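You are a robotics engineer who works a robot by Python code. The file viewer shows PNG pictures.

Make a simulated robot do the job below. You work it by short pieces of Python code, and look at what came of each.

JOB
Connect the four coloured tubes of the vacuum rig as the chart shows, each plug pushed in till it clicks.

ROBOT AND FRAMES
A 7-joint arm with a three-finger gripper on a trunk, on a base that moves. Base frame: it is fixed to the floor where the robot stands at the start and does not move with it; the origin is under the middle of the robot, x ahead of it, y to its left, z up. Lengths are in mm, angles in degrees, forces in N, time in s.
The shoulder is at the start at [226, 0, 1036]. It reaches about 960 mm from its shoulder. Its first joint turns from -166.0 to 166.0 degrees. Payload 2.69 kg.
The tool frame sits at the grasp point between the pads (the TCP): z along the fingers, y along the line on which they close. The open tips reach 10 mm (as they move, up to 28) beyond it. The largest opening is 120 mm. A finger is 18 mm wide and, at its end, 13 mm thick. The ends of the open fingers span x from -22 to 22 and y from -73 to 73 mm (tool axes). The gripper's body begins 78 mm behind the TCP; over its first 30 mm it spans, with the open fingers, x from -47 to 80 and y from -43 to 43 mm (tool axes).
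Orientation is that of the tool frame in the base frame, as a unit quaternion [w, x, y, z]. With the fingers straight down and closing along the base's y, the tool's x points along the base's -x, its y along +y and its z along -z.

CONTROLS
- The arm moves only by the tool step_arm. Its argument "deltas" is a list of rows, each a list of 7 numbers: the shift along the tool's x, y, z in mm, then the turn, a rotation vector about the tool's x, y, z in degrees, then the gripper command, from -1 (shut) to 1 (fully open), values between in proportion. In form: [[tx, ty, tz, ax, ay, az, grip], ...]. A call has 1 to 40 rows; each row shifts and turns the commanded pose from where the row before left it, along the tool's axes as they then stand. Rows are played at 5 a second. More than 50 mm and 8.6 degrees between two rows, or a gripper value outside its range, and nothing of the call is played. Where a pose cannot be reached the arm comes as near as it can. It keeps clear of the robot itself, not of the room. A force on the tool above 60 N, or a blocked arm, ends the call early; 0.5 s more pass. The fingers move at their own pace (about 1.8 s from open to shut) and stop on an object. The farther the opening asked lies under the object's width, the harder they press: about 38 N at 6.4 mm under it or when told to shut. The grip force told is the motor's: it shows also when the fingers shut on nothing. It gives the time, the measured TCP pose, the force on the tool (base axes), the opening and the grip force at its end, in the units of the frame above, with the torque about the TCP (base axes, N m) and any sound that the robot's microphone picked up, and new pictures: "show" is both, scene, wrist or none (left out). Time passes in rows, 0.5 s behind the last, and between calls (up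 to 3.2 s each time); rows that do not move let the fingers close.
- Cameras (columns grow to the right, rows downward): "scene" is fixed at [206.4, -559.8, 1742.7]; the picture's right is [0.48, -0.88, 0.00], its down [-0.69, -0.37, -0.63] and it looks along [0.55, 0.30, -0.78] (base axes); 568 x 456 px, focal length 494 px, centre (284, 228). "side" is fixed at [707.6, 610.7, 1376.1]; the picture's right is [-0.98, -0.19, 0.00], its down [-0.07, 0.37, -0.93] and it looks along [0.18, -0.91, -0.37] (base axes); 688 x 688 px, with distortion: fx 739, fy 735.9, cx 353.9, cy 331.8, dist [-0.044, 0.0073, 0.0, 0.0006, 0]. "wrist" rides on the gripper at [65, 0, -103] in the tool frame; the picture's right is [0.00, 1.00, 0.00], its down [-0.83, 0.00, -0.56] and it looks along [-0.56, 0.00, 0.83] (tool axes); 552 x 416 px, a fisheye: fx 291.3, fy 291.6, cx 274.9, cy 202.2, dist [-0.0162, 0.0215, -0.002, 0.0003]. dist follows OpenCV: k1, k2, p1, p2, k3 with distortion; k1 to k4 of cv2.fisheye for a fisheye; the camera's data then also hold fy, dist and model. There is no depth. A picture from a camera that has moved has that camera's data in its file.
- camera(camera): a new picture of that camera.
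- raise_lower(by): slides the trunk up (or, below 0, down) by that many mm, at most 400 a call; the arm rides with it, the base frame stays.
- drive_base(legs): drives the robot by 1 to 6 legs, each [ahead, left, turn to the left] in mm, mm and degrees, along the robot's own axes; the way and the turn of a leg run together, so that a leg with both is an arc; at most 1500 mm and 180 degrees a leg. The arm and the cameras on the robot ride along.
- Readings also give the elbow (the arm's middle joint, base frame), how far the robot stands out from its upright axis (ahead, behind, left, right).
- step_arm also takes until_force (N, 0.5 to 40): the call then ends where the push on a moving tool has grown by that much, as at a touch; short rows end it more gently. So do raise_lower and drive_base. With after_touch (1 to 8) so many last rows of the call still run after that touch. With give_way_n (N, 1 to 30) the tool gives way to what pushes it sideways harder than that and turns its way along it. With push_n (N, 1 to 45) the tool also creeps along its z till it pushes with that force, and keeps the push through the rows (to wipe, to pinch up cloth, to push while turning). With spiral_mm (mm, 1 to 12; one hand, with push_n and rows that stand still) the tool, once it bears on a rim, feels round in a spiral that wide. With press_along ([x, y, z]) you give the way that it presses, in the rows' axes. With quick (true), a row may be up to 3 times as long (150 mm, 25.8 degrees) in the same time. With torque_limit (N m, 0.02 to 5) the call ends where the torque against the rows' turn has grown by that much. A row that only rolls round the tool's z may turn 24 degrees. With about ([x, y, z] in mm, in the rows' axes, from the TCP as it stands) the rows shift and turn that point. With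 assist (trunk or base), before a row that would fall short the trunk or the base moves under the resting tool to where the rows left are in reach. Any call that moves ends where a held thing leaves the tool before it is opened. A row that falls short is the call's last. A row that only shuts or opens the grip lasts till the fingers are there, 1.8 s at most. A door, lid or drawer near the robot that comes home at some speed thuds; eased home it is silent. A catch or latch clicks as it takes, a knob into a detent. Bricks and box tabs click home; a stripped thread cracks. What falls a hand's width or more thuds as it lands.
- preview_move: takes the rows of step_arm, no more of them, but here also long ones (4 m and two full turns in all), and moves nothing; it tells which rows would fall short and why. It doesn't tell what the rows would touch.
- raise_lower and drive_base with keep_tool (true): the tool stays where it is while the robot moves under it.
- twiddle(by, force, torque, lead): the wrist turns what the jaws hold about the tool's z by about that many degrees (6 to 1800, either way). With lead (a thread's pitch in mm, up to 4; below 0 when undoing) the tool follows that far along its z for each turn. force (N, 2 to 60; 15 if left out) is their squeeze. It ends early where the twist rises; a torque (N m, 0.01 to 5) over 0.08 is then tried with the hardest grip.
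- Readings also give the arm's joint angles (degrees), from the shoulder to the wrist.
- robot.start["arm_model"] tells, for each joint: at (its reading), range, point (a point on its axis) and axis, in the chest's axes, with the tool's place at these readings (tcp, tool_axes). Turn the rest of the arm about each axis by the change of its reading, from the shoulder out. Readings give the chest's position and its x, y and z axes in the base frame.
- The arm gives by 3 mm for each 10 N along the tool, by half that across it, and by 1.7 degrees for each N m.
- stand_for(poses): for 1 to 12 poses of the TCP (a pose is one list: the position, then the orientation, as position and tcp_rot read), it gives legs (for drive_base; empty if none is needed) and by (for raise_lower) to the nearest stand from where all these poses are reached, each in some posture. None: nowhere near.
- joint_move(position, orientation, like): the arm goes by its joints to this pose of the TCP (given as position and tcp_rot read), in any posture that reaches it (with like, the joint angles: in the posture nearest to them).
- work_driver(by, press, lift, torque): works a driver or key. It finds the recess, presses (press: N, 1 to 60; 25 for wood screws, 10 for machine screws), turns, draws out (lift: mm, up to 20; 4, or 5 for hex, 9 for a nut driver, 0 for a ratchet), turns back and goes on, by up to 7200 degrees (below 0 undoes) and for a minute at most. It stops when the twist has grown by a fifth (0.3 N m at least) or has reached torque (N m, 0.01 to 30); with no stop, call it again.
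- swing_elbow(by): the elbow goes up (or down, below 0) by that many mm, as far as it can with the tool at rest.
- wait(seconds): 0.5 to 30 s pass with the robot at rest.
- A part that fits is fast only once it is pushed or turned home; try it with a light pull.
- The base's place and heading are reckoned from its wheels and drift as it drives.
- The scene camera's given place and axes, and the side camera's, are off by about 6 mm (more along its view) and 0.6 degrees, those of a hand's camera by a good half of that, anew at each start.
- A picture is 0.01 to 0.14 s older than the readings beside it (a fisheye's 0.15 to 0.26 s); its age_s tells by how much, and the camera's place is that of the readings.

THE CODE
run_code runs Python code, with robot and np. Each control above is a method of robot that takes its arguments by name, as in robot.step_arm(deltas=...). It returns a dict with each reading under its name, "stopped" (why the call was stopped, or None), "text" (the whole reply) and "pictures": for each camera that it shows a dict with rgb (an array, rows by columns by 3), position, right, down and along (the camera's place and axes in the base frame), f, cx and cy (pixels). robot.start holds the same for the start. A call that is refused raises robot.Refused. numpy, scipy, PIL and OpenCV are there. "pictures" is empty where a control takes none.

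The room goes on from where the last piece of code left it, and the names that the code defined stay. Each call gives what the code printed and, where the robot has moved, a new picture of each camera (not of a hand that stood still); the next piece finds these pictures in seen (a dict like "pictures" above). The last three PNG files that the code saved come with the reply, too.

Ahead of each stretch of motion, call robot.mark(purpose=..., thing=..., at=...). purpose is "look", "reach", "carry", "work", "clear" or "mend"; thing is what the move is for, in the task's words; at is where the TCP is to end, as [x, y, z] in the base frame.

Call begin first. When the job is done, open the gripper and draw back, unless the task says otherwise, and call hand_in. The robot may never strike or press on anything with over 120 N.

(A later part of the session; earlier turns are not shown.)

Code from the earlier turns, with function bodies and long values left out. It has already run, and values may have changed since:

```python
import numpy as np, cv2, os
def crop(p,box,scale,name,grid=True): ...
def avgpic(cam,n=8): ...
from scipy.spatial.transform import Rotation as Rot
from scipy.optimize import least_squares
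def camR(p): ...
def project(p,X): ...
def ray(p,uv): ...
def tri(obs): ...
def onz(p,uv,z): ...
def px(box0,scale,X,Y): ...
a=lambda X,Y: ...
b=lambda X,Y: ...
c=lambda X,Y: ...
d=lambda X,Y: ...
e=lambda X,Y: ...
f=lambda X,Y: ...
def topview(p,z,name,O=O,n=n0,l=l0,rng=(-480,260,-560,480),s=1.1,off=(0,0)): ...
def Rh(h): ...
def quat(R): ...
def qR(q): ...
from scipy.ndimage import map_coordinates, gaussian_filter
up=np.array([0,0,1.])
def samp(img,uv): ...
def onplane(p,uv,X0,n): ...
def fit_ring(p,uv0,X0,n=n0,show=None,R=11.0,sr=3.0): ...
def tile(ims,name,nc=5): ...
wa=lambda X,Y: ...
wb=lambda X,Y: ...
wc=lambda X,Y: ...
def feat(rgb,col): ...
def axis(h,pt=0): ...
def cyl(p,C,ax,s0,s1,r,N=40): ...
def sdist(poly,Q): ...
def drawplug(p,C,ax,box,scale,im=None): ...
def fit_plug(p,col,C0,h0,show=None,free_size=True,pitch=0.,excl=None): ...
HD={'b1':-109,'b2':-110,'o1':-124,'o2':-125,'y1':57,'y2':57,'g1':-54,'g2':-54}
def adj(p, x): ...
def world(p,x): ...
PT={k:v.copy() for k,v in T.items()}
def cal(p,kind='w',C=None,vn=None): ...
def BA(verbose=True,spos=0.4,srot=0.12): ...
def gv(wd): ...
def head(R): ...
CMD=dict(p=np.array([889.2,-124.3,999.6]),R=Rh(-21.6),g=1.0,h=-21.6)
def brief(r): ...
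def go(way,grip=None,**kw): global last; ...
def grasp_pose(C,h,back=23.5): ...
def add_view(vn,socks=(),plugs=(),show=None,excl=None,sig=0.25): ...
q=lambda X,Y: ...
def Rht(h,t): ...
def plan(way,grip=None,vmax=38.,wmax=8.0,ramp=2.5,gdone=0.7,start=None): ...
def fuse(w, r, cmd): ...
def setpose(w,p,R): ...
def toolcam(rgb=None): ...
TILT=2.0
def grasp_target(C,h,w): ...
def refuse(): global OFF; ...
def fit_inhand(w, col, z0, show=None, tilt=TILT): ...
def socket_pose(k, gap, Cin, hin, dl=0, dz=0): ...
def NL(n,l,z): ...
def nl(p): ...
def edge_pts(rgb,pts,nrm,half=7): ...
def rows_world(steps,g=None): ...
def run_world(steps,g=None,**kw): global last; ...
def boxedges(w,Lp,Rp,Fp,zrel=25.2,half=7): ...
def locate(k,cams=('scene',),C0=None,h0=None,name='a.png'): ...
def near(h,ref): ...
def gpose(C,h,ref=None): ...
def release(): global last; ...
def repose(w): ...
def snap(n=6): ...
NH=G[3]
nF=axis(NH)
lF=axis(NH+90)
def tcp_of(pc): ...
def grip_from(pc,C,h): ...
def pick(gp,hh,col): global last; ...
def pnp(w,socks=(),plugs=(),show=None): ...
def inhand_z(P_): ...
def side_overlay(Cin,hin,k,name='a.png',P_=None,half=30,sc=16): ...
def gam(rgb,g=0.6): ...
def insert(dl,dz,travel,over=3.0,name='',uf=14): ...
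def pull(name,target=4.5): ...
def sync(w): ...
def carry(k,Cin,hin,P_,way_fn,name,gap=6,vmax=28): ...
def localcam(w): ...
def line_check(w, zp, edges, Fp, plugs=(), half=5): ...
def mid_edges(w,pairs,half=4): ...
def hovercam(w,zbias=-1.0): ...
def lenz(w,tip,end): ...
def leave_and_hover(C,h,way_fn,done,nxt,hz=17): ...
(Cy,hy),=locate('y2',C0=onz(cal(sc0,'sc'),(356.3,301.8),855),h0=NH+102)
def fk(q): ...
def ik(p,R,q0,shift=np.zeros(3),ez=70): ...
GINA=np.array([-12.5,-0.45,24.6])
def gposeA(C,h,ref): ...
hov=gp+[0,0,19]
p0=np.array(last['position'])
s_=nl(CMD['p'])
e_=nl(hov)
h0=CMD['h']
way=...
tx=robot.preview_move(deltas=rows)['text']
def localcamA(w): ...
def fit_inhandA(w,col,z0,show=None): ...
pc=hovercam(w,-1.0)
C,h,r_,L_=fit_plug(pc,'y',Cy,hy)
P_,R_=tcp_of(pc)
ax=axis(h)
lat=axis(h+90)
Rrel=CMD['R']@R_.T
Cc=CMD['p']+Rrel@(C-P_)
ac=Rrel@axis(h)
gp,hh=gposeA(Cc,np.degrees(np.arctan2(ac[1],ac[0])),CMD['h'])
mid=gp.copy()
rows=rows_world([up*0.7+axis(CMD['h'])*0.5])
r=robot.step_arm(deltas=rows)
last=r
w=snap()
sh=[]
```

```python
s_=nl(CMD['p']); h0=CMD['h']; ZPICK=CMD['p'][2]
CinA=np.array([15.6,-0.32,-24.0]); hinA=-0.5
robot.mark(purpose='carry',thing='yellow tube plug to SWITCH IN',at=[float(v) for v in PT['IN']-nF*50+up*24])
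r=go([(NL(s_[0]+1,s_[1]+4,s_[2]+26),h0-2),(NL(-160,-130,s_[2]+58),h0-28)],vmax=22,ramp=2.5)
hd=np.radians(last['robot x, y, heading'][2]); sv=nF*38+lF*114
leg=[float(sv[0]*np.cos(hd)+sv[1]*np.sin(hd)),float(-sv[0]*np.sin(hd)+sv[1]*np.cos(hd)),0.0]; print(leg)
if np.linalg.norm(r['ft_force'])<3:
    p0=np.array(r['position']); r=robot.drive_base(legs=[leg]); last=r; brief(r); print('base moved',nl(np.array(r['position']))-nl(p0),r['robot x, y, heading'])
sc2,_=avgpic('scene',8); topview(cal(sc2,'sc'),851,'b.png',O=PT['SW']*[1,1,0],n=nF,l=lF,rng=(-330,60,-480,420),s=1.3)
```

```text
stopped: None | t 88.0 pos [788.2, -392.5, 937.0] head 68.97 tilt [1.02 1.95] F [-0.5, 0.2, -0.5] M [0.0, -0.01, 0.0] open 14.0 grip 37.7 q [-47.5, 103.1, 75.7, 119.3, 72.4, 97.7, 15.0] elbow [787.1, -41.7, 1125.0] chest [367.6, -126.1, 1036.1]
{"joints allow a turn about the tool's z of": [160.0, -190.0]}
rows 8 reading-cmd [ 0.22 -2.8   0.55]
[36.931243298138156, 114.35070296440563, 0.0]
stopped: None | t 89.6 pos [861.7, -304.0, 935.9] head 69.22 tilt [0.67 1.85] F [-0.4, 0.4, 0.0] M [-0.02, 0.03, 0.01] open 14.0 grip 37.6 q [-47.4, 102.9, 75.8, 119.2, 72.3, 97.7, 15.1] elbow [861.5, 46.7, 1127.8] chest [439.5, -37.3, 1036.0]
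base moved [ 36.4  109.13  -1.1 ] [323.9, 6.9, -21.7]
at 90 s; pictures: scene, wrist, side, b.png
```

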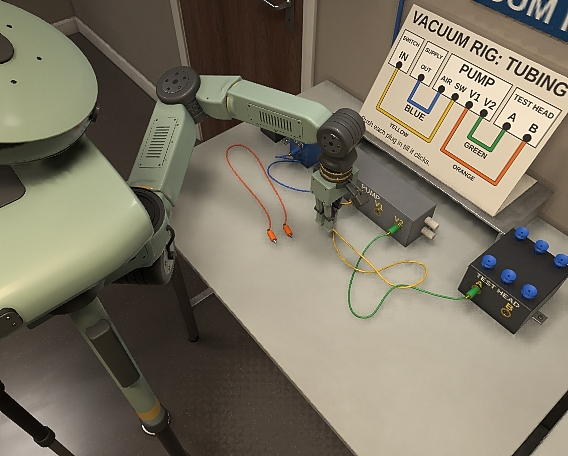

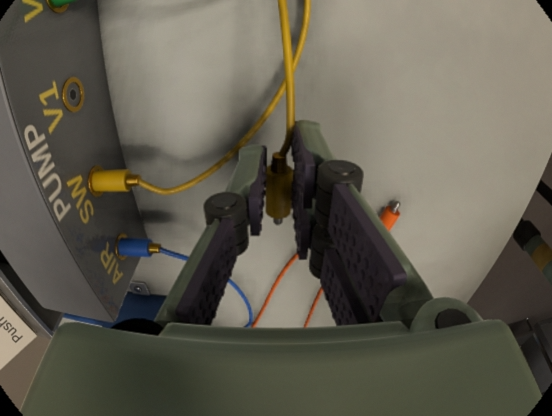

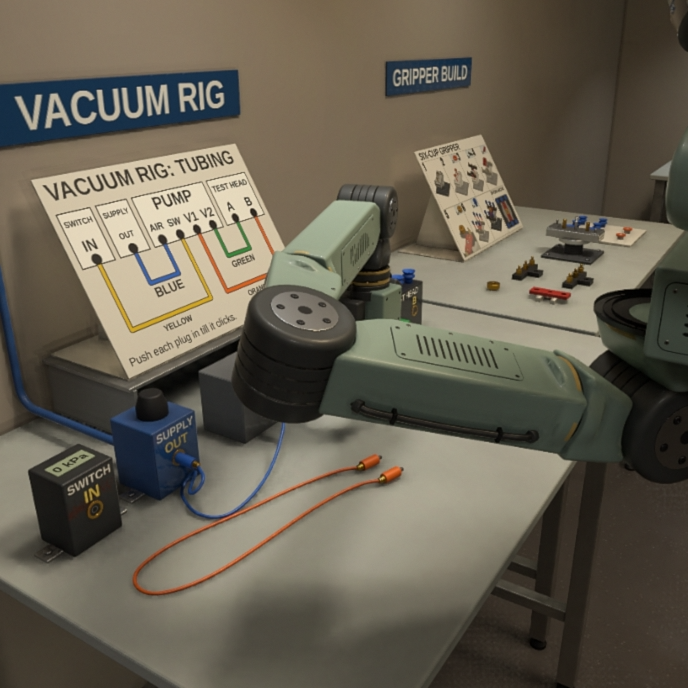

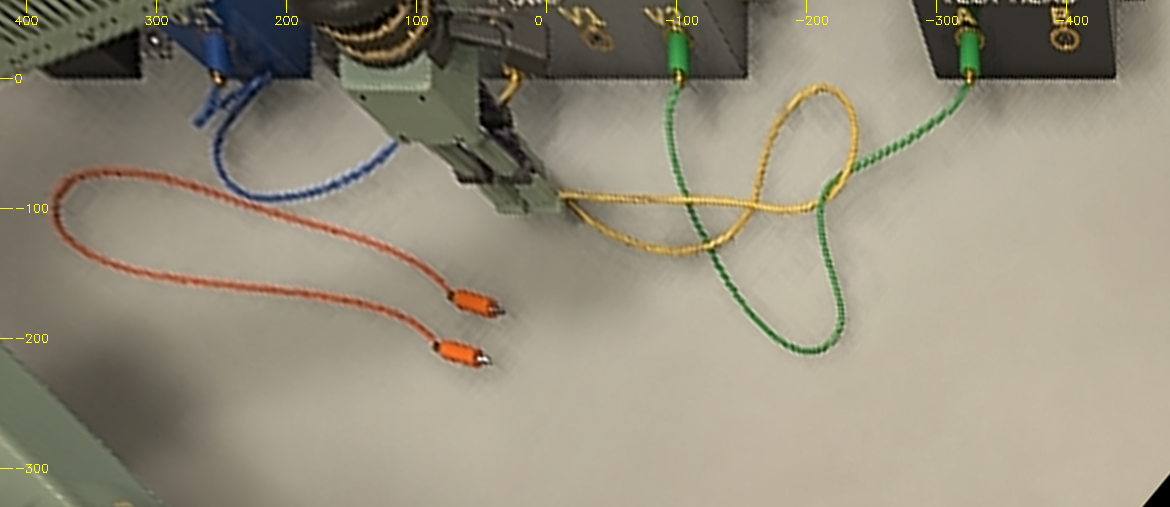

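```python
CMD['p']=np.array(last['position'])-up*0.3; CMD['h']=CMD['h']-0.0
w=snap(); sh=[]
def pnp2(w,socks=(),plugs=(),show=None,sp=5,sz=1.0,sr=7):
    p=cal(w); obs=[]
    for k in socks: obs.append((PT[k],fit_ring(p,project(p,PT[k]),PT[k],show=show,sr=sr),0.4))
    for k in plugs:
        C,h,_,_=fit_plug(p,k[0],PT[k],HD[k],show); obs.append((PT[k],project(p,C),0.6))
    def mk(x):
        q_=adj(p,np.r_[0,0,0,x[3:]]); q_['position']=q_['position']+x[:3]; return q_
    def res(x):
        q_=mk(x); return np.r_[np.concatenate([(project(q_,X)-u)/s for X,u,s in obs]),(x-[0,0,-0.8,0,0,0])/[sp,sp,sz,.2,.2,.2]]
    s=least_squares(res,np.zeros(6)); pc=mk(s.x); P_,R_=tcp_of(pc)
    print('pnp tcp',nl(P_),'minus reading',nl(P_)-nl(w['tcp']),'rot',s.x[3:],'res',s.fun[:2*len(obs)]); return pc
pc=pnp2(w,['V1'],[],sh); tile(sh,'a.png',2); P_,R_=tcp_of(pc); DR=P_-w['tcp']; DR[2]=0
CMD['p']=CMD['p']+DR
s_=nl(CMD['p']); h0=CMD['h']; print(s_)
way=[(NL(-112,175,s_[2]),h0-38)]
rows,end=plan(way,vmax=22); print(robot.preview_move(deltas=rows)['text'])
r=go(way,vmax=22)
sc2,_=avgpic('scene',8); topview(cal(sc2,'sc'),851,'b.png',O=PT['SW']*[1,1,0],n=nF,l=lF,rng=(-330,60,-480,420),s=1.3)
```

```text
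cam-cmd [0.19 0.53 0.11] [-0.08  0.01  0.15] read-cmd [0.  0.  0.3] [-0.02  0.04  0.16]
pnp tcp [-120.62  -20.78  935.14] minus reading [ 1.76  2.61 -0.76] rot [-0.01 -0.01 -0.01] res [-0.02  0.03]
[-120.62  -20.78  935.6 ]
every row is in reach
stopped: None | t 93.0 pos [941.6, -124.9, 937.2] head 30.96 tilt [1.86 0.99] F [0.8, 0.0, 0.2] M [-0.01, -0.01, 0.02] open 14.0 grip 37.9 q [-75.3, 102.3, 75.9, 119.0, 74.4, 96.2, 81.5] elbow [768.0, 187.8, 1122.7] chest [440.2, -38.1, 1037.5]
{"joints allow a turn about the tool's z of": [90.0, -100.0]}
rows 12 reading-cmd [-1.72 -2.03  1.6 ]
at 93 s; pictures: scene, wrist, side, a.png, b.png
```

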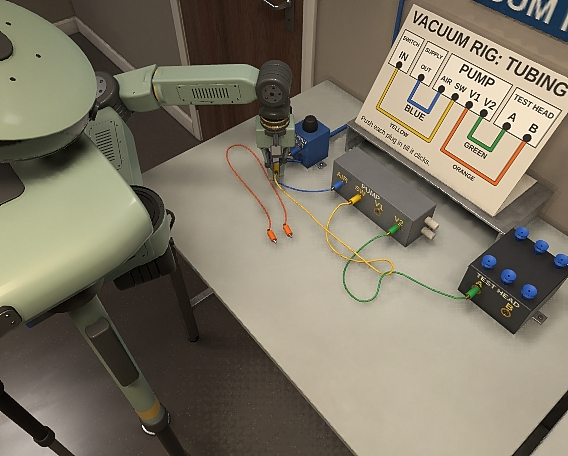

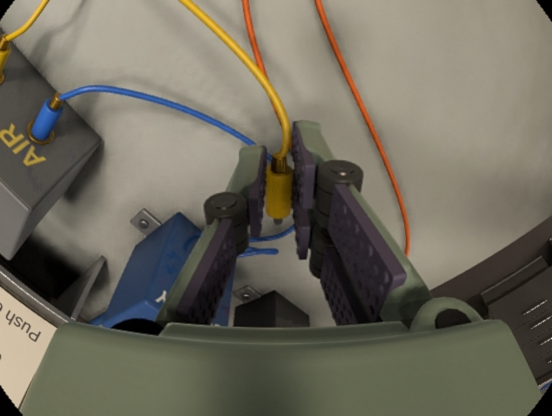

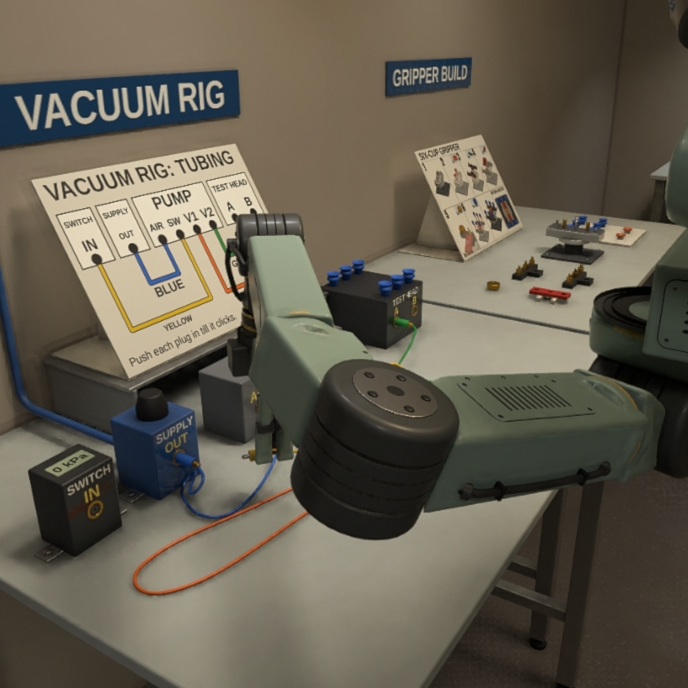

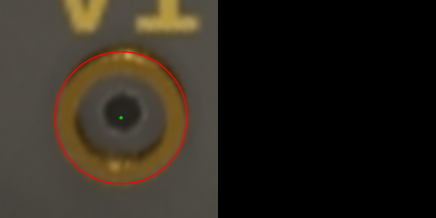

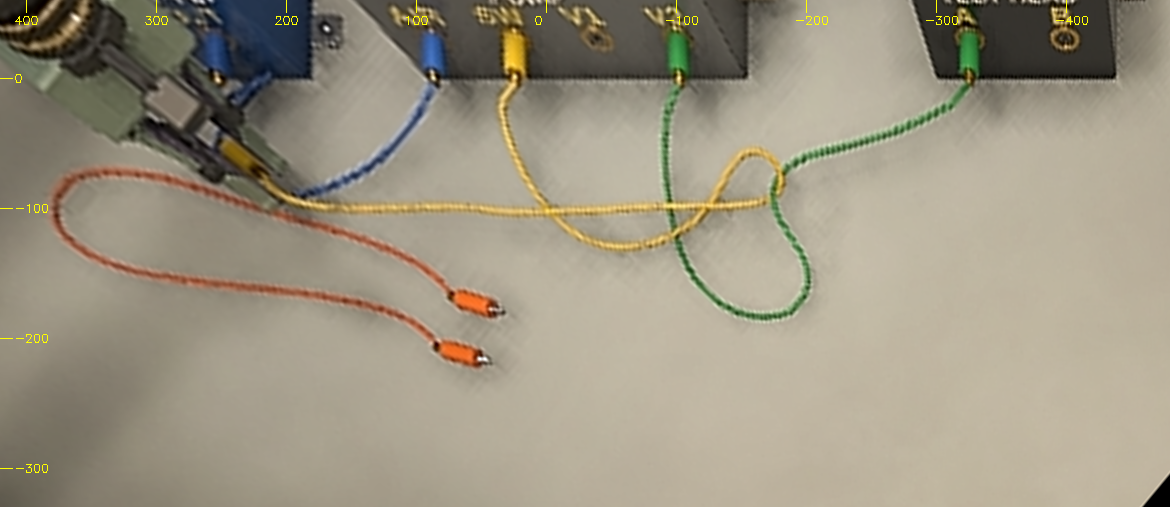

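```python
hh=NH-hinA; tipv=Rot.from_euler('z',hh,degrees=True).as_matrix()@(CinA+axis(hinA)*21.5)
pre=PT['IN']-nF*14-tipv; pre[2]=CMD['p'][2]-(58-37.3); e_=nl(pre); s_=nl(CMD['p']); print(e_)
way=[(NL(-100,e_[1]-50,e_[2]+12),hh+16),(NL(e_[0]-18,e_[1]-2,e_[2]+1),hh),(pre,hh)]
rows,end=plan(way,vmax=20,ramp=3); tx=robot.preview_move(deltas=rows)['text']; print(len(rows),tx)
if 'every row is in reach' in tx:
    r=go(way,vmax=20,ramp=3); w=snap(); crop(gam(w['rgb'],0.7),(0,120,552,340),2.2,'c.png'); crop(gam(w['rgb']),(230,140,330,290),7,'a.png')
    sd2,_=avgpic('side',10); crop(gam(sd2['rgb'],0.7),(50,460,180,570),8,'b.png')
```

```text
[-51.23 348.57 914.9 ]
14 every row is in reach
stopped: None | t 96.3 pos [1061.8, 16.3, 917.1] head -20.40 tilt [ 2.19 -0.74] F [-0.6, -1.6, 0.9] M [-0.01, 0.07, 0.0] open 14.0 grip 38.3 q [-79.4, 96.7, 79.5, 94.7, 83.0, 97.7, 162.4] elbow [755.4, 210.6, 1087.6] chest [439.6, -37.8, 1037.0]
{"joints allow a turn about the tool's z of": [10.0, -270.0]}
rows 14 reading-cmd [-1.1  -0.54  2.2 ]
cam-cmd [-3.09 -0.23  2.11] [-0.08 -0.25  0.39] read-cmd [-1.1  -0.54  2.2 ] [-0.05 -0.32  0.37]
at 96 s; pictures: scene, wrist, side, c.png, a.png, b.png
```

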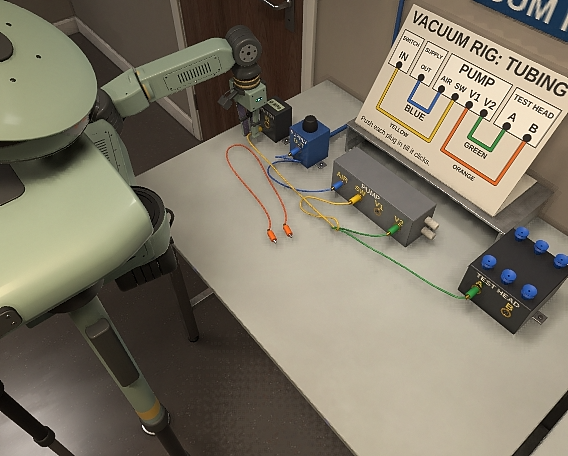

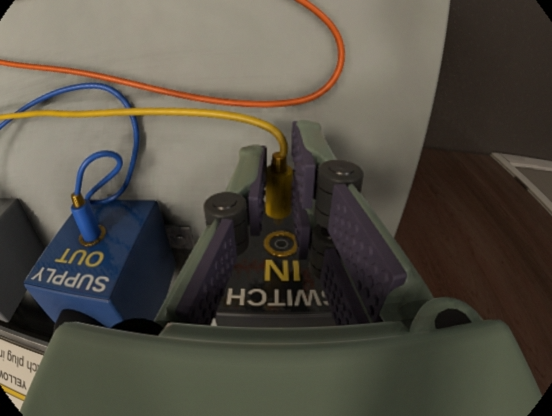

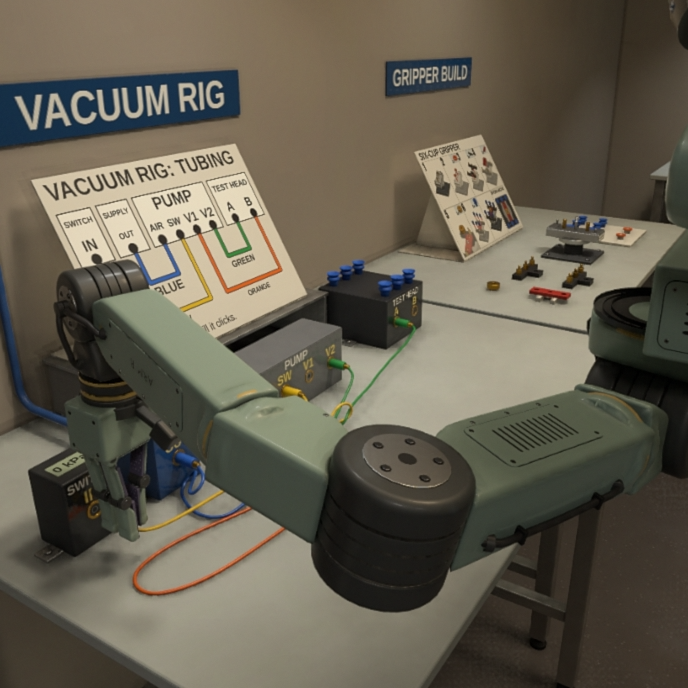

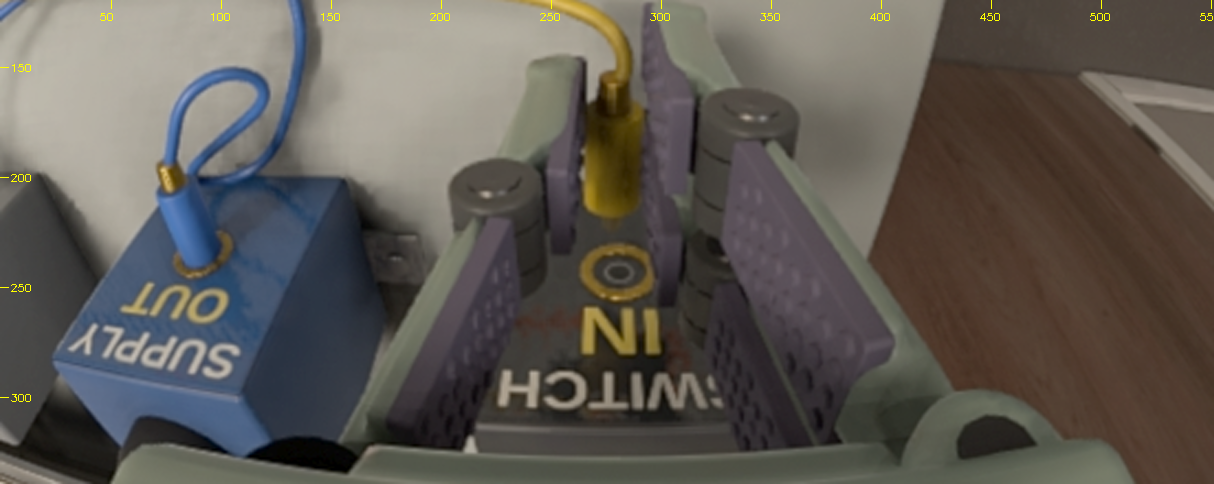

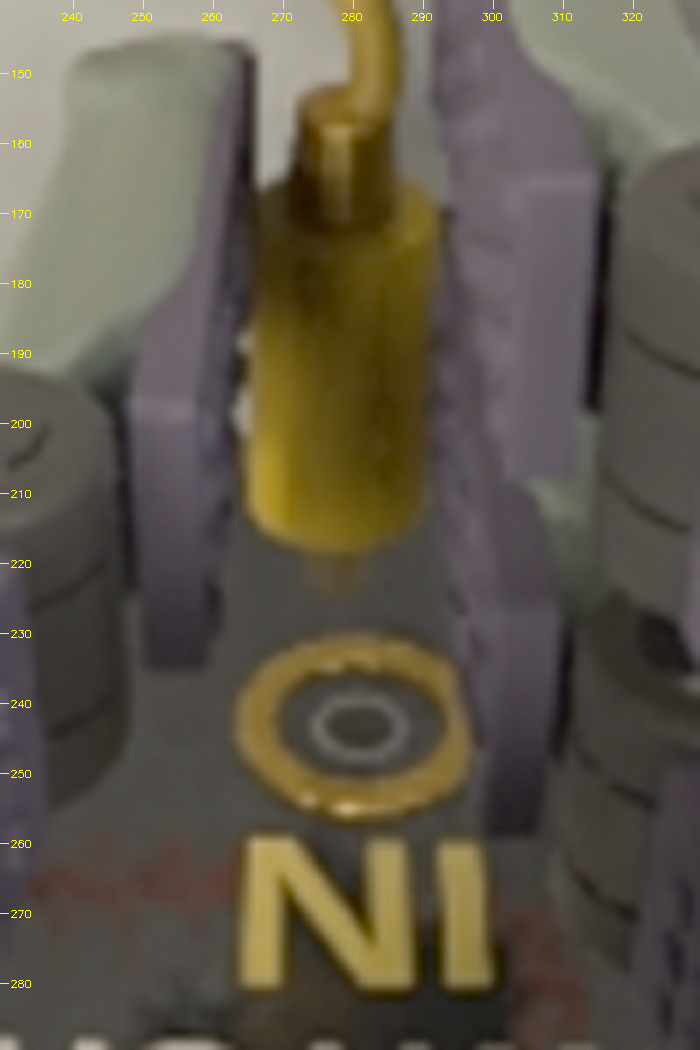

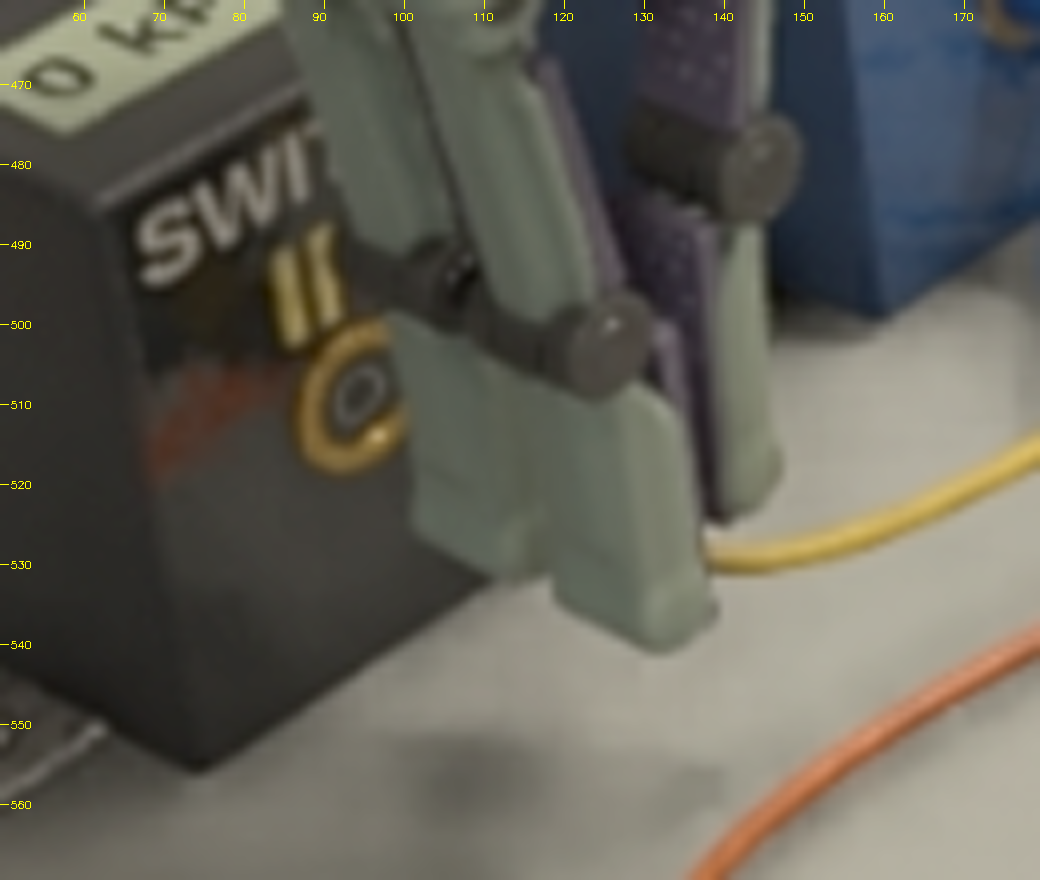

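```python
sc2,_=avgpic('scene',20); crop(sc2,(280,170,410,270),9,'a.png')
topview(cal(sc2,'sc'),860,'b.png',O=PT['SW']*[1,1,0],n=nF,l=lF,rng=(-330,60,-480,420),s=1.3)
sd2,_=avgpic('side',20); crop(gam(sd2['rgb'],0.7),(270,340,400,440),8,'c.png')
r=robot.wait(seconds=0.6); last=r; print(r['mean force'],np.array([np.dot(r['mean force'],v) for v in (nF,lF,up)]))
```

```text
[-0.27, -0.13, -0.21] [-0.2  -0.22 -0.21]
at 97 s; pictures: scene, wrist, side, a.png, b.png, c.png
```

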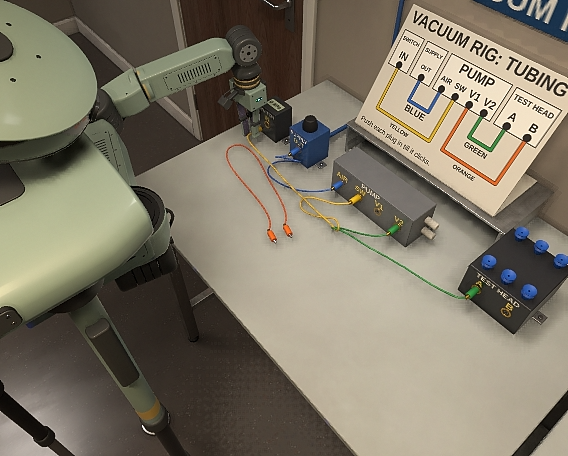

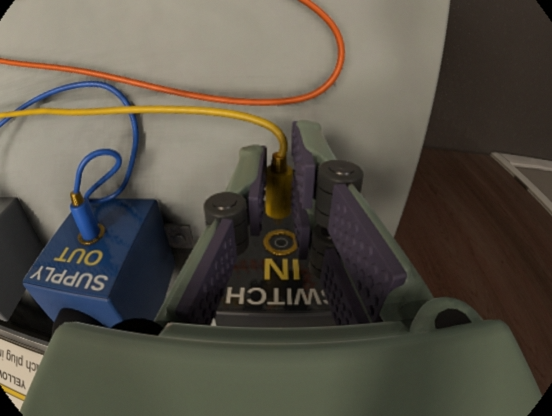

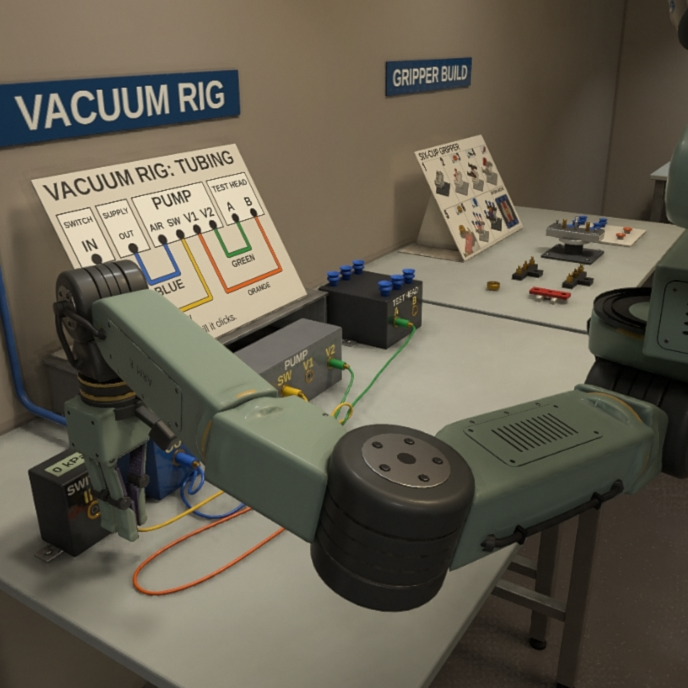

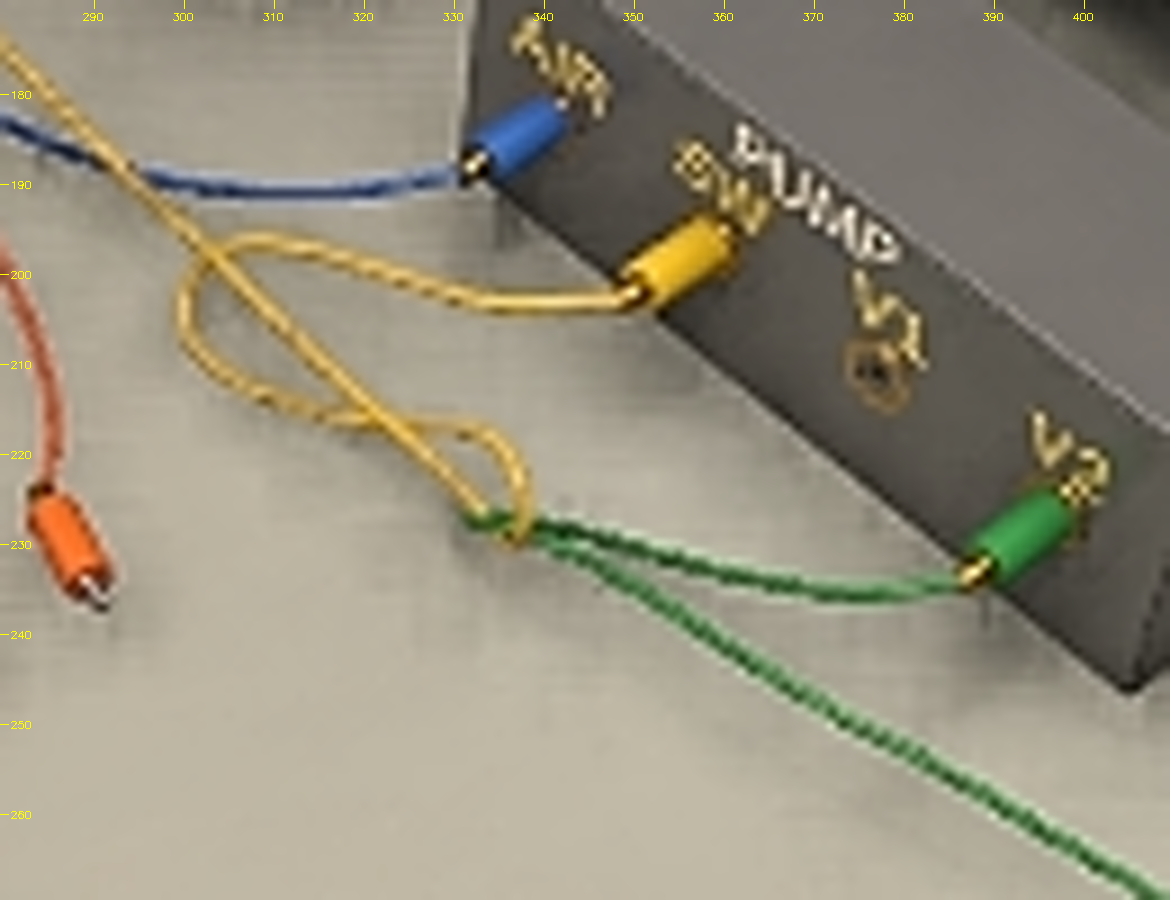

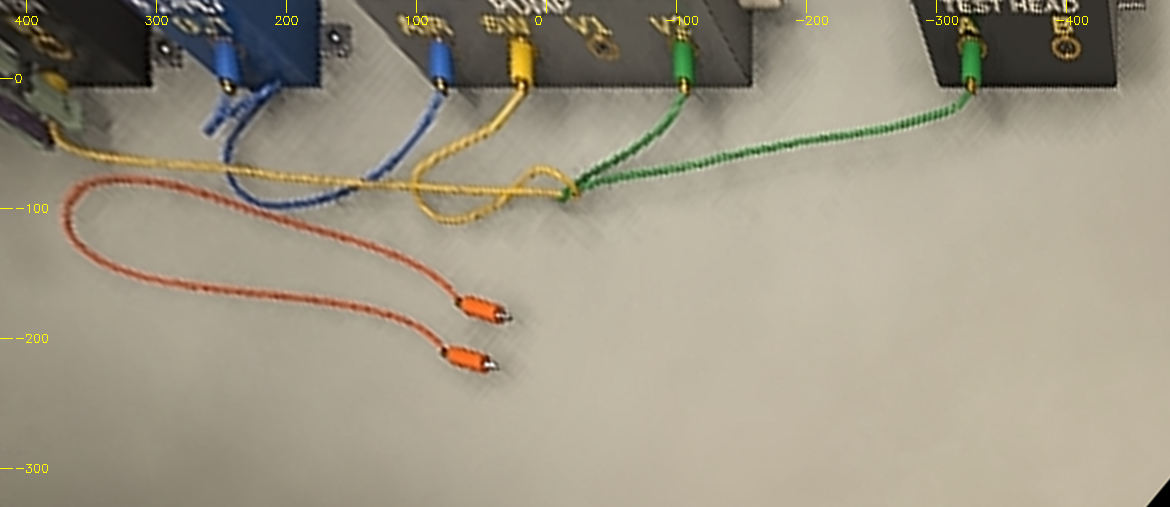

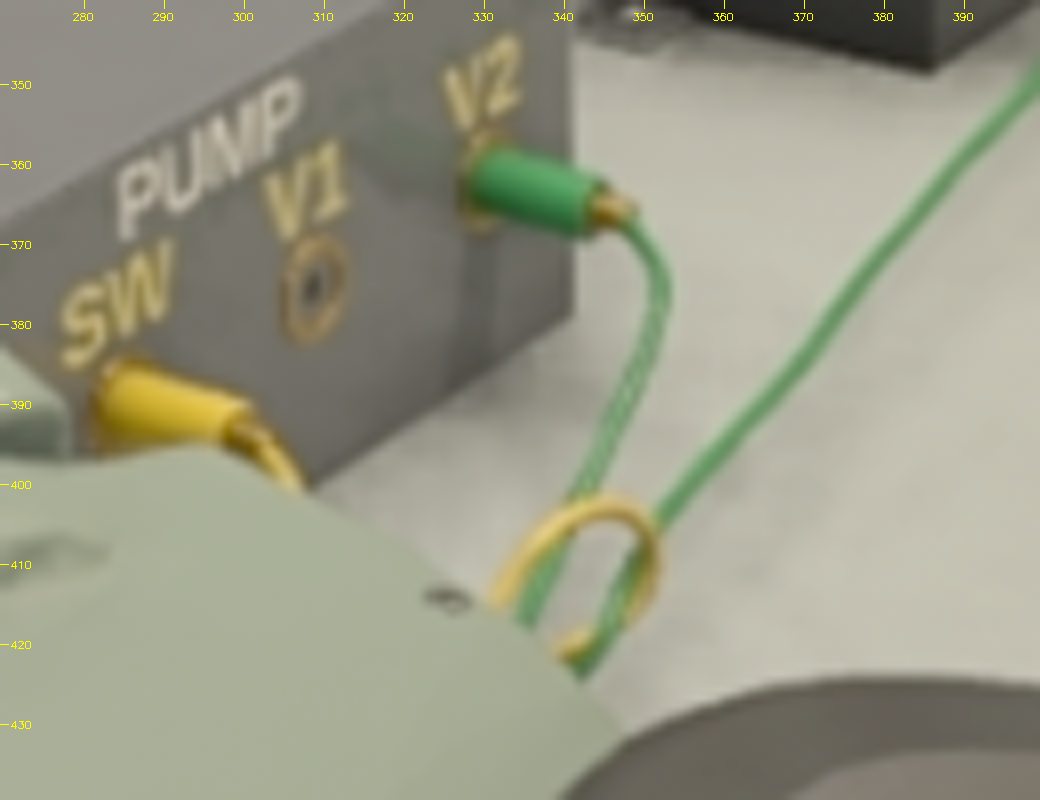

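```python
w=snap(10); qc=localcamA(w); sh=[]
Cn,hn,r_,L_=fit_inhandA(w,'y',24.4,sh); print(Cn,hn,r_,L_)
def ring_edge_fit(p,C0,n,R=10.5,mask=None,show=None):
    # fit the outer edge of the brass ring on the face plane; returns pixel of its centre and its radius
    l=np.cross(up,n); F=gaussian_filter(feat(p['rgb'],'y'),0.6); pts=[]
    for t in np.radians(np.arange(0,360,6)):
        if mask and mask(np.degrees(t)): continue
        d_=np.cos(t)*l+np.sin(t)*up; rr=np.arange(7.5,14,0.05); uv=project(p,C0+np.outer(rr,d_)); v=map_coordinates(F,[uv[:,1],uv[:,0]],order=1)
        g=-np.gradient(gaussian_filter(v,4)); i=np.argmax(g); pts.append(rr[i]*np.array([np.cos(t),np.sin(t)]))
    pts=np.array(pts); x=least_squares(lambda x:np.linalg.norm(pts-x[:2],axis=1)-x[2],[0,0,R],loss='cauchy',f_scale=0.25).x
    C=C0+x[0]*l+x[1]*up
    if show is not None:
        c=project(p,C).astype(int); box=(c[0]-25,c[1]-25,c[0]+25,c[1]+25); im=cv2.resize(gam(p['rgb'][box[1]:box[3],box[0]:box[2]]),None,fx=8,fy=8,interpolation=cv2.INTER_CUBIC)
        for q_ in pts: u=(project(p,C0+q_[0]*l+q_[1]*up)-box[:2]+.5)*8; cv2.circle(im,(int(u[0]),int(u[1])),1,(255,0,0),-1)
        u=(project(p,C)-box[:2]+.5)*8; cv2.circle(im,(int(u[0]),int(u[1])),2,(0,255,0),-1); show.append(im)
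    return project(p,C),x[2]
nloc=axis(NH-head(w['RR'])); print('face normal in local frame',NH-head(w['RR']))
u1,R1=ring_edge_fit(qc,onz(qc,(280.5,242),-24),nloc,show=sh); u2,R2=ring_edge_fit(qc,onz(qc,(91,233.5),-24),nloc,show=sh,mask=lambda t:215<t<330)
tile(sh,'a.png',3); print(u1,R1,u2,R2)
for z in (-26,-25,-24,-23,-22):
    X1=onz(qc,u1,z); X2=onz(qc,u2,z); print(z,X1,X2,'spacing %.2f'%np.linalg.norm(X1-X2),'dir %.2f'%np.degrees(np.arctan2(-(X1-X2)[0],(X1-X2)[1])))
print('map spacing',np.linalg.norm(PT['IN']-PT['OUT']))
```

```text
cam-cmd [-3.09 -0.23  2.01] [-0.08 -0.24  0.41] read-cmd [-1.1  -0.54  2.1 ] [-0.05 -0.32  0.37]
[ 16.08  -0.74 -23.96] -3.0716611096831916 6.579937179965638 25.979249198370397
face normal in local frame -0.7687340714903392
[280.63 241.7 ] 11.118347083774005 [ 90.88 233.94] 10.535312770324916
-26 [ 53.38   1.35 -26.  ] [  51.88 -129.96  -26.  ] spacing 131.32 dir -0.65
-25 [ 52.43   1.32 -25.  ] [  50.94 -128.96  -25.  ] spacing 130.29 dir -0.65
-24 [ 51.47   1.29 -24.  ] [  50.   -127.96  -24.  ] spacing 129.26 dir -0.65
-23 [ 50.52   1.26 -23.  ] [  49.06 -126.96  -23.  ] spacing 128.23 dir -0.65
-22 [ 49.57   1.23 -22.  ] [  48.12 -125.96  -22.  ] spacing 127.20 dir -0.65
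map spacing 129.4700723441554
at 97 s; pictures: a.png
```

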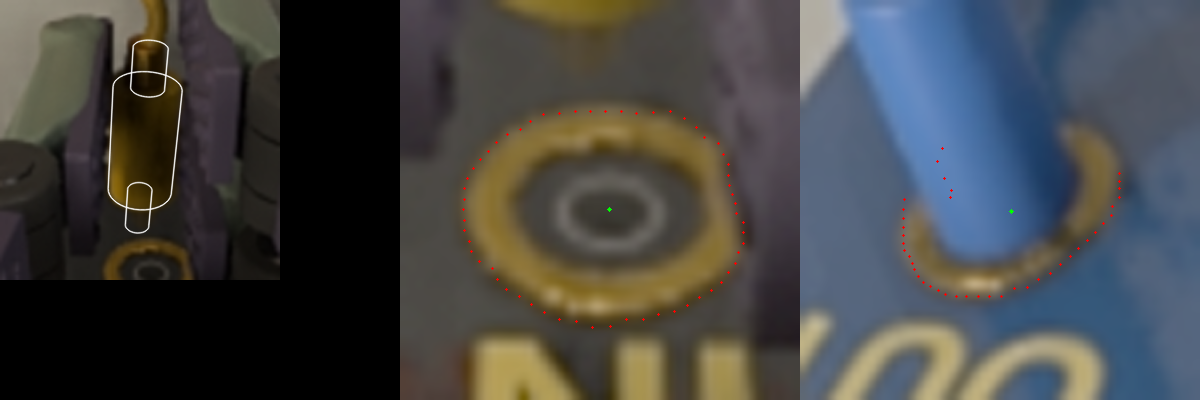

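```python
print(onz(qc,(277.3,223),-24),onz(qc,(277.6,205),-24),onz(qc,(278.6,160),-24))
def insert(dl,dz,travel,over=3.0,name='',uf=14):
    a1=max(travel-9.5-3.0,2); fr=[0.4,0.4,0.2] if a1<8 else [0.2,0.3,0.3,0.2]; fl=[0.6,0.4,0] if a1<8 else [0.4,0.4,0.2,0]
    steps=[nF*a1*f_+(lF*dl+up*dz)*g_ for f_,g_ in zip(fr,fl)]
    rest=travel+over-a1; n=int(np.ceil(rest/1.3)); steps+=[nF*rest/n]*n
    robot.mark(purpose='work',thing=name,at=[float(v) for v in np.array(last['position'])+nF*travel+lF*dl+up*dz])
    s0=nl(np.array(last['position'])); r=run_world(steps,until_force=uf); print('moved',nl(np.array(r['position']))-s0); return r
r=insert(2.3,-0.3,24.6,3.8,'yellow tube plug into SWITCH IN',uf=16)
w,_=avgpic('wrist',4); crop(gam(w['rgb']),(230,140,330,290),6,'c.png')
if 'snap' in str(r.get('heard')):
    r=pull('yellow tube plug in SWITCH IN',4.5)
    w,_=avgpic('wrist',4); crop(gam(w['rgb']),(230,140,330,290),6,'d.png')
(Co,ho),=locate('o1')
```

```text
[ 37.    -0.83 -24.  ] [ 24.47  -0.79 -24.  ] [ -2.55  -0.56 -24.  ]
stopped: None | t 100.8 pos [1085.0, 8.9, 916.3] head -20.62 tilt [ 1.4 -0.6] F [-10.7, 3.4, 1.9] M [-0.01, 0.13, 0.01] open 14.0 grip 37.7 q [-75.1, 97.0, 80.5, 88.6, 83.4, 98.1, 164.5] elbow [772.6, 192.7, 1089.1] chest [439.1, -36.5, 1038.0]
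{"joints allow a turn about the tool's z of": [0.0, -340.0], 'heard': 'snap'}
nl [-27.75 349.18 916.3 ] F(n,l,z) [-11.2   -0.71   1.9 ]
['heard: snap']
moved [24.3   1.52 -0.7 ]
stopped: None | t 101.8 pos [1084.7, 8.9, 915.8] head -20.62 tilt [ 2.38 -1.01] F [7.6, -1.8, -2.1] M [0.01, -0.11, 0.05] open 14.0 grip 37.6 q [-75.9, 96.9, 80.2, 89.7, 83.6, 97.4, 164.2] elbow [769.4, 197.0, 1090.2] chest [440.6, -38.1, 1038.0]
{'mean force': [7.07, -1.17, -2.37], "joints allow a turn about the tool's z of": [0.0, -320.0]}
nl [-28.03 349.07 915.8 ] F(n,l,z) [ 7.74  1.08 -2.1 ]
dist 6.124795520420902 mean pull 7.01299654973302
o1 scene [-175.32   52.16  855.  ] h -106.9 r 6.7 L 22.4
at 102 s; pictures: scene, wrist, side, c.png, d.png, a.png
```

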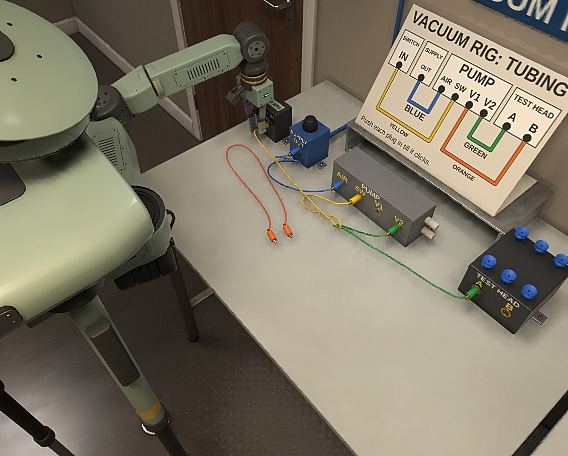

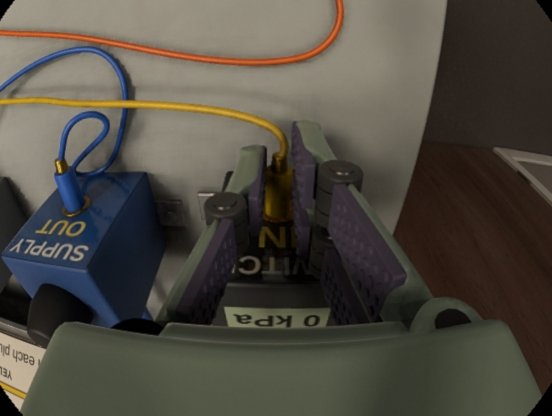

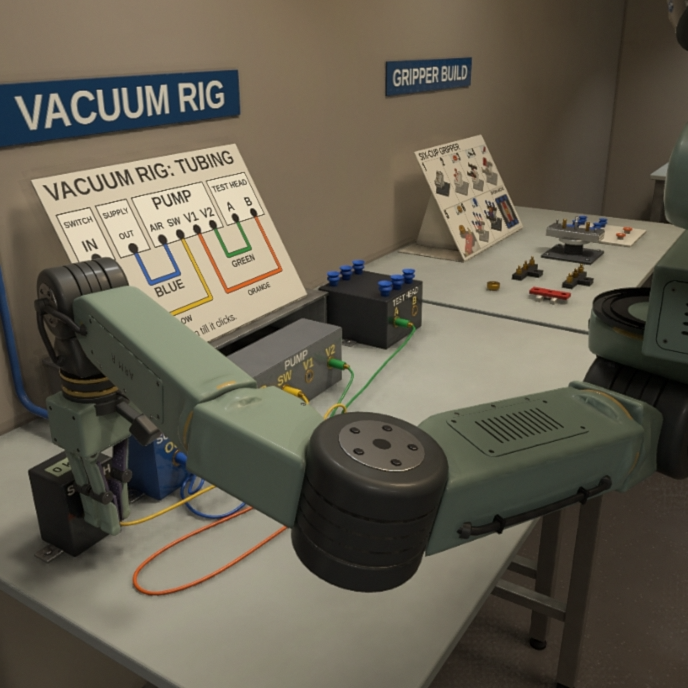

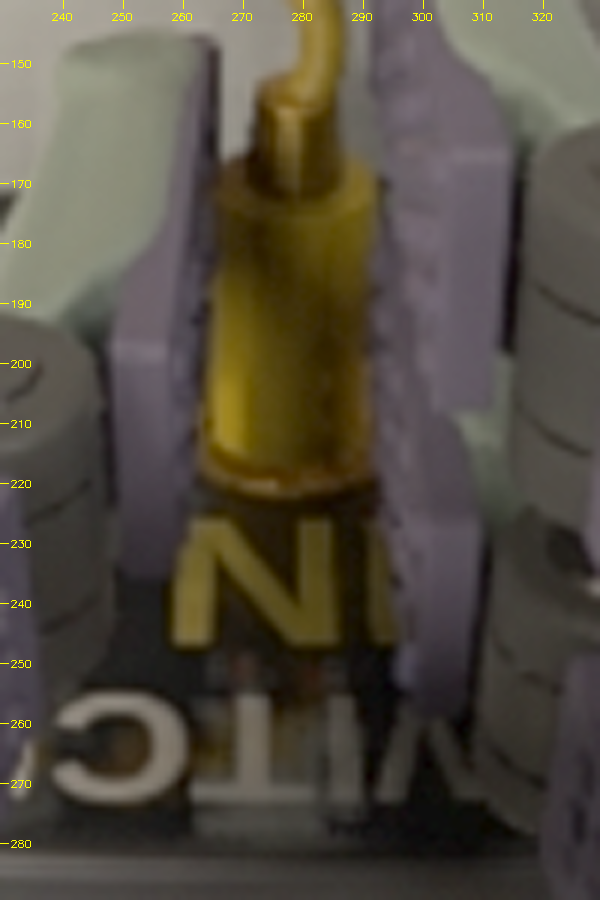

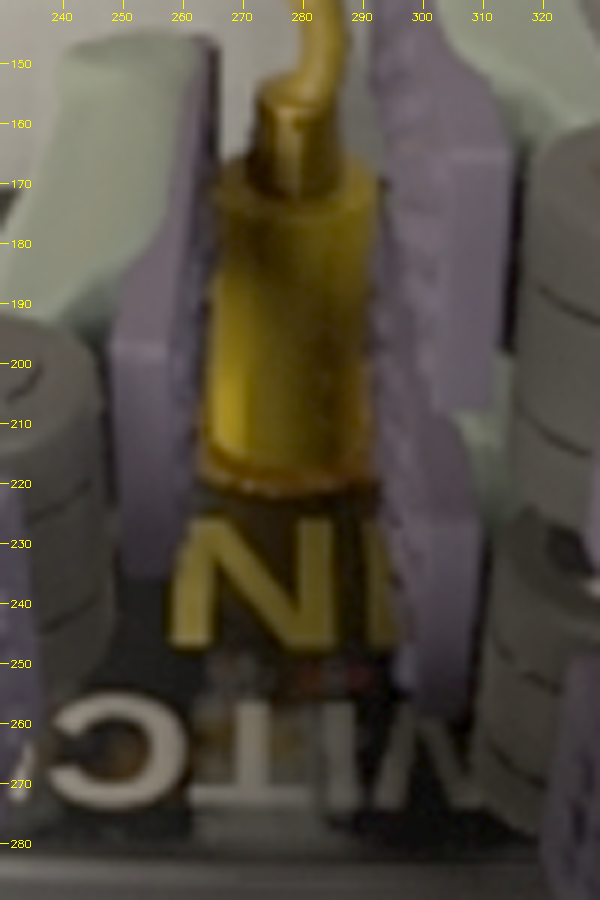

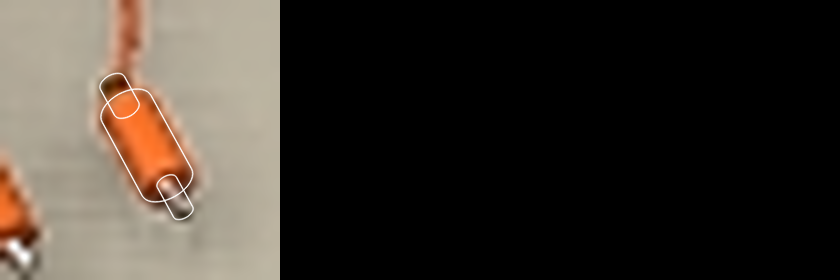

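```python
GIN=np.array([12.0,-0.45,24.6])
ho=-127.0
gp,hh=gpose(Co,ho); hov=gp+[0,0,18]
p0=np.array(last['position']); s_=nl(p0)
robot.mark(purpose='clear',thing='yellow tube plug in SWITCH IN',at=[float(v) for v in NL(s_[0]-10,s_[1],s_[2]+20)])
release()
CMD['p']=0.5*(p0+np.array(last['position']))-nF*1.5-up*0.3; s_=nl(CMD['p']); e_=nl(hov); h0=CMD['h']; print(s_,e_,h0,hh)
way=[(NL(s_[0]-9,s_[1],s_[2]+21),h0,-TILT),(NL(-100,s_[1]-80,s_[2]+30),h0+24,-0.5),(NL(e_[0]+5,e_[1]+30,e_[2]+20),hh-7,TILT),(hov,hh,TILT)]
rows,end=plan(way,gv(27),vmax=34,ramp=3); tx=robot.preview_move(deltas=rows)['text']; print(len(rows),tx)
if 'every row is in reach' in tx:
    robot.mark(purpose='reach',thing='orange tube, first plug',at=[float(v) for v in gp])
    r=go(way,gv(27),vmax=34,ramp=3)
    w=snap(); crop(w,(120,0,440,270),3.5,'c.png')
```

```text
stopped: None | t 103.0 pos [1084.9, 11.3, 917.5] head -20.51 tilt [ 2.17 -0.86] F [0.4, 0.5, -0.1] M [0.0, 0.0, -0.01] open 27.1 grip 0.0 q [-75.8, 97.0, 80.1, 89.5, 83.5, 97.5, 164.3] elbow [768.0, 194.6, 1087.0] chest [440.8, -39.0, 1037.3]
{'mean force': [0.23, -0.16, -0.83], "joints allow a turn about the tool's z of": [0.0, -340.0]}
[-29.88 350.23 916.35] [-172.27   64.65  897.17] -20.763677576424804 53.0
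14 every row is in reach
stopped: None | t 106.9 pos [846.6, -205.4, 897.8] head 53.13 tilt [-1.33 -1.69] F [0.4, -0.5, -0.9] M [-0.01, -0.02, -0.01] open 27.1 grip 0.0 q [-69.5, 107.0, 80.2, 132.5, 69.5, 84.1, 41.9] elbow [788.1, 156.7, 1150.8] chest [441.0, -38.9, 1037.9]
{"joints allow a turn about the tool's z of": [130.0, -80.0]}
rows 14 reading-cmd [-0.54 -1.55  0.63]
cam-cmd [-1.64 -0.32  0.67] [-0.02  0.25  0.12] read-cmd [-0.54 -1.55  0.63] [-0.09  0.13  0.13]
at 107 s; pictures: scene, wrist, side, c.png
```

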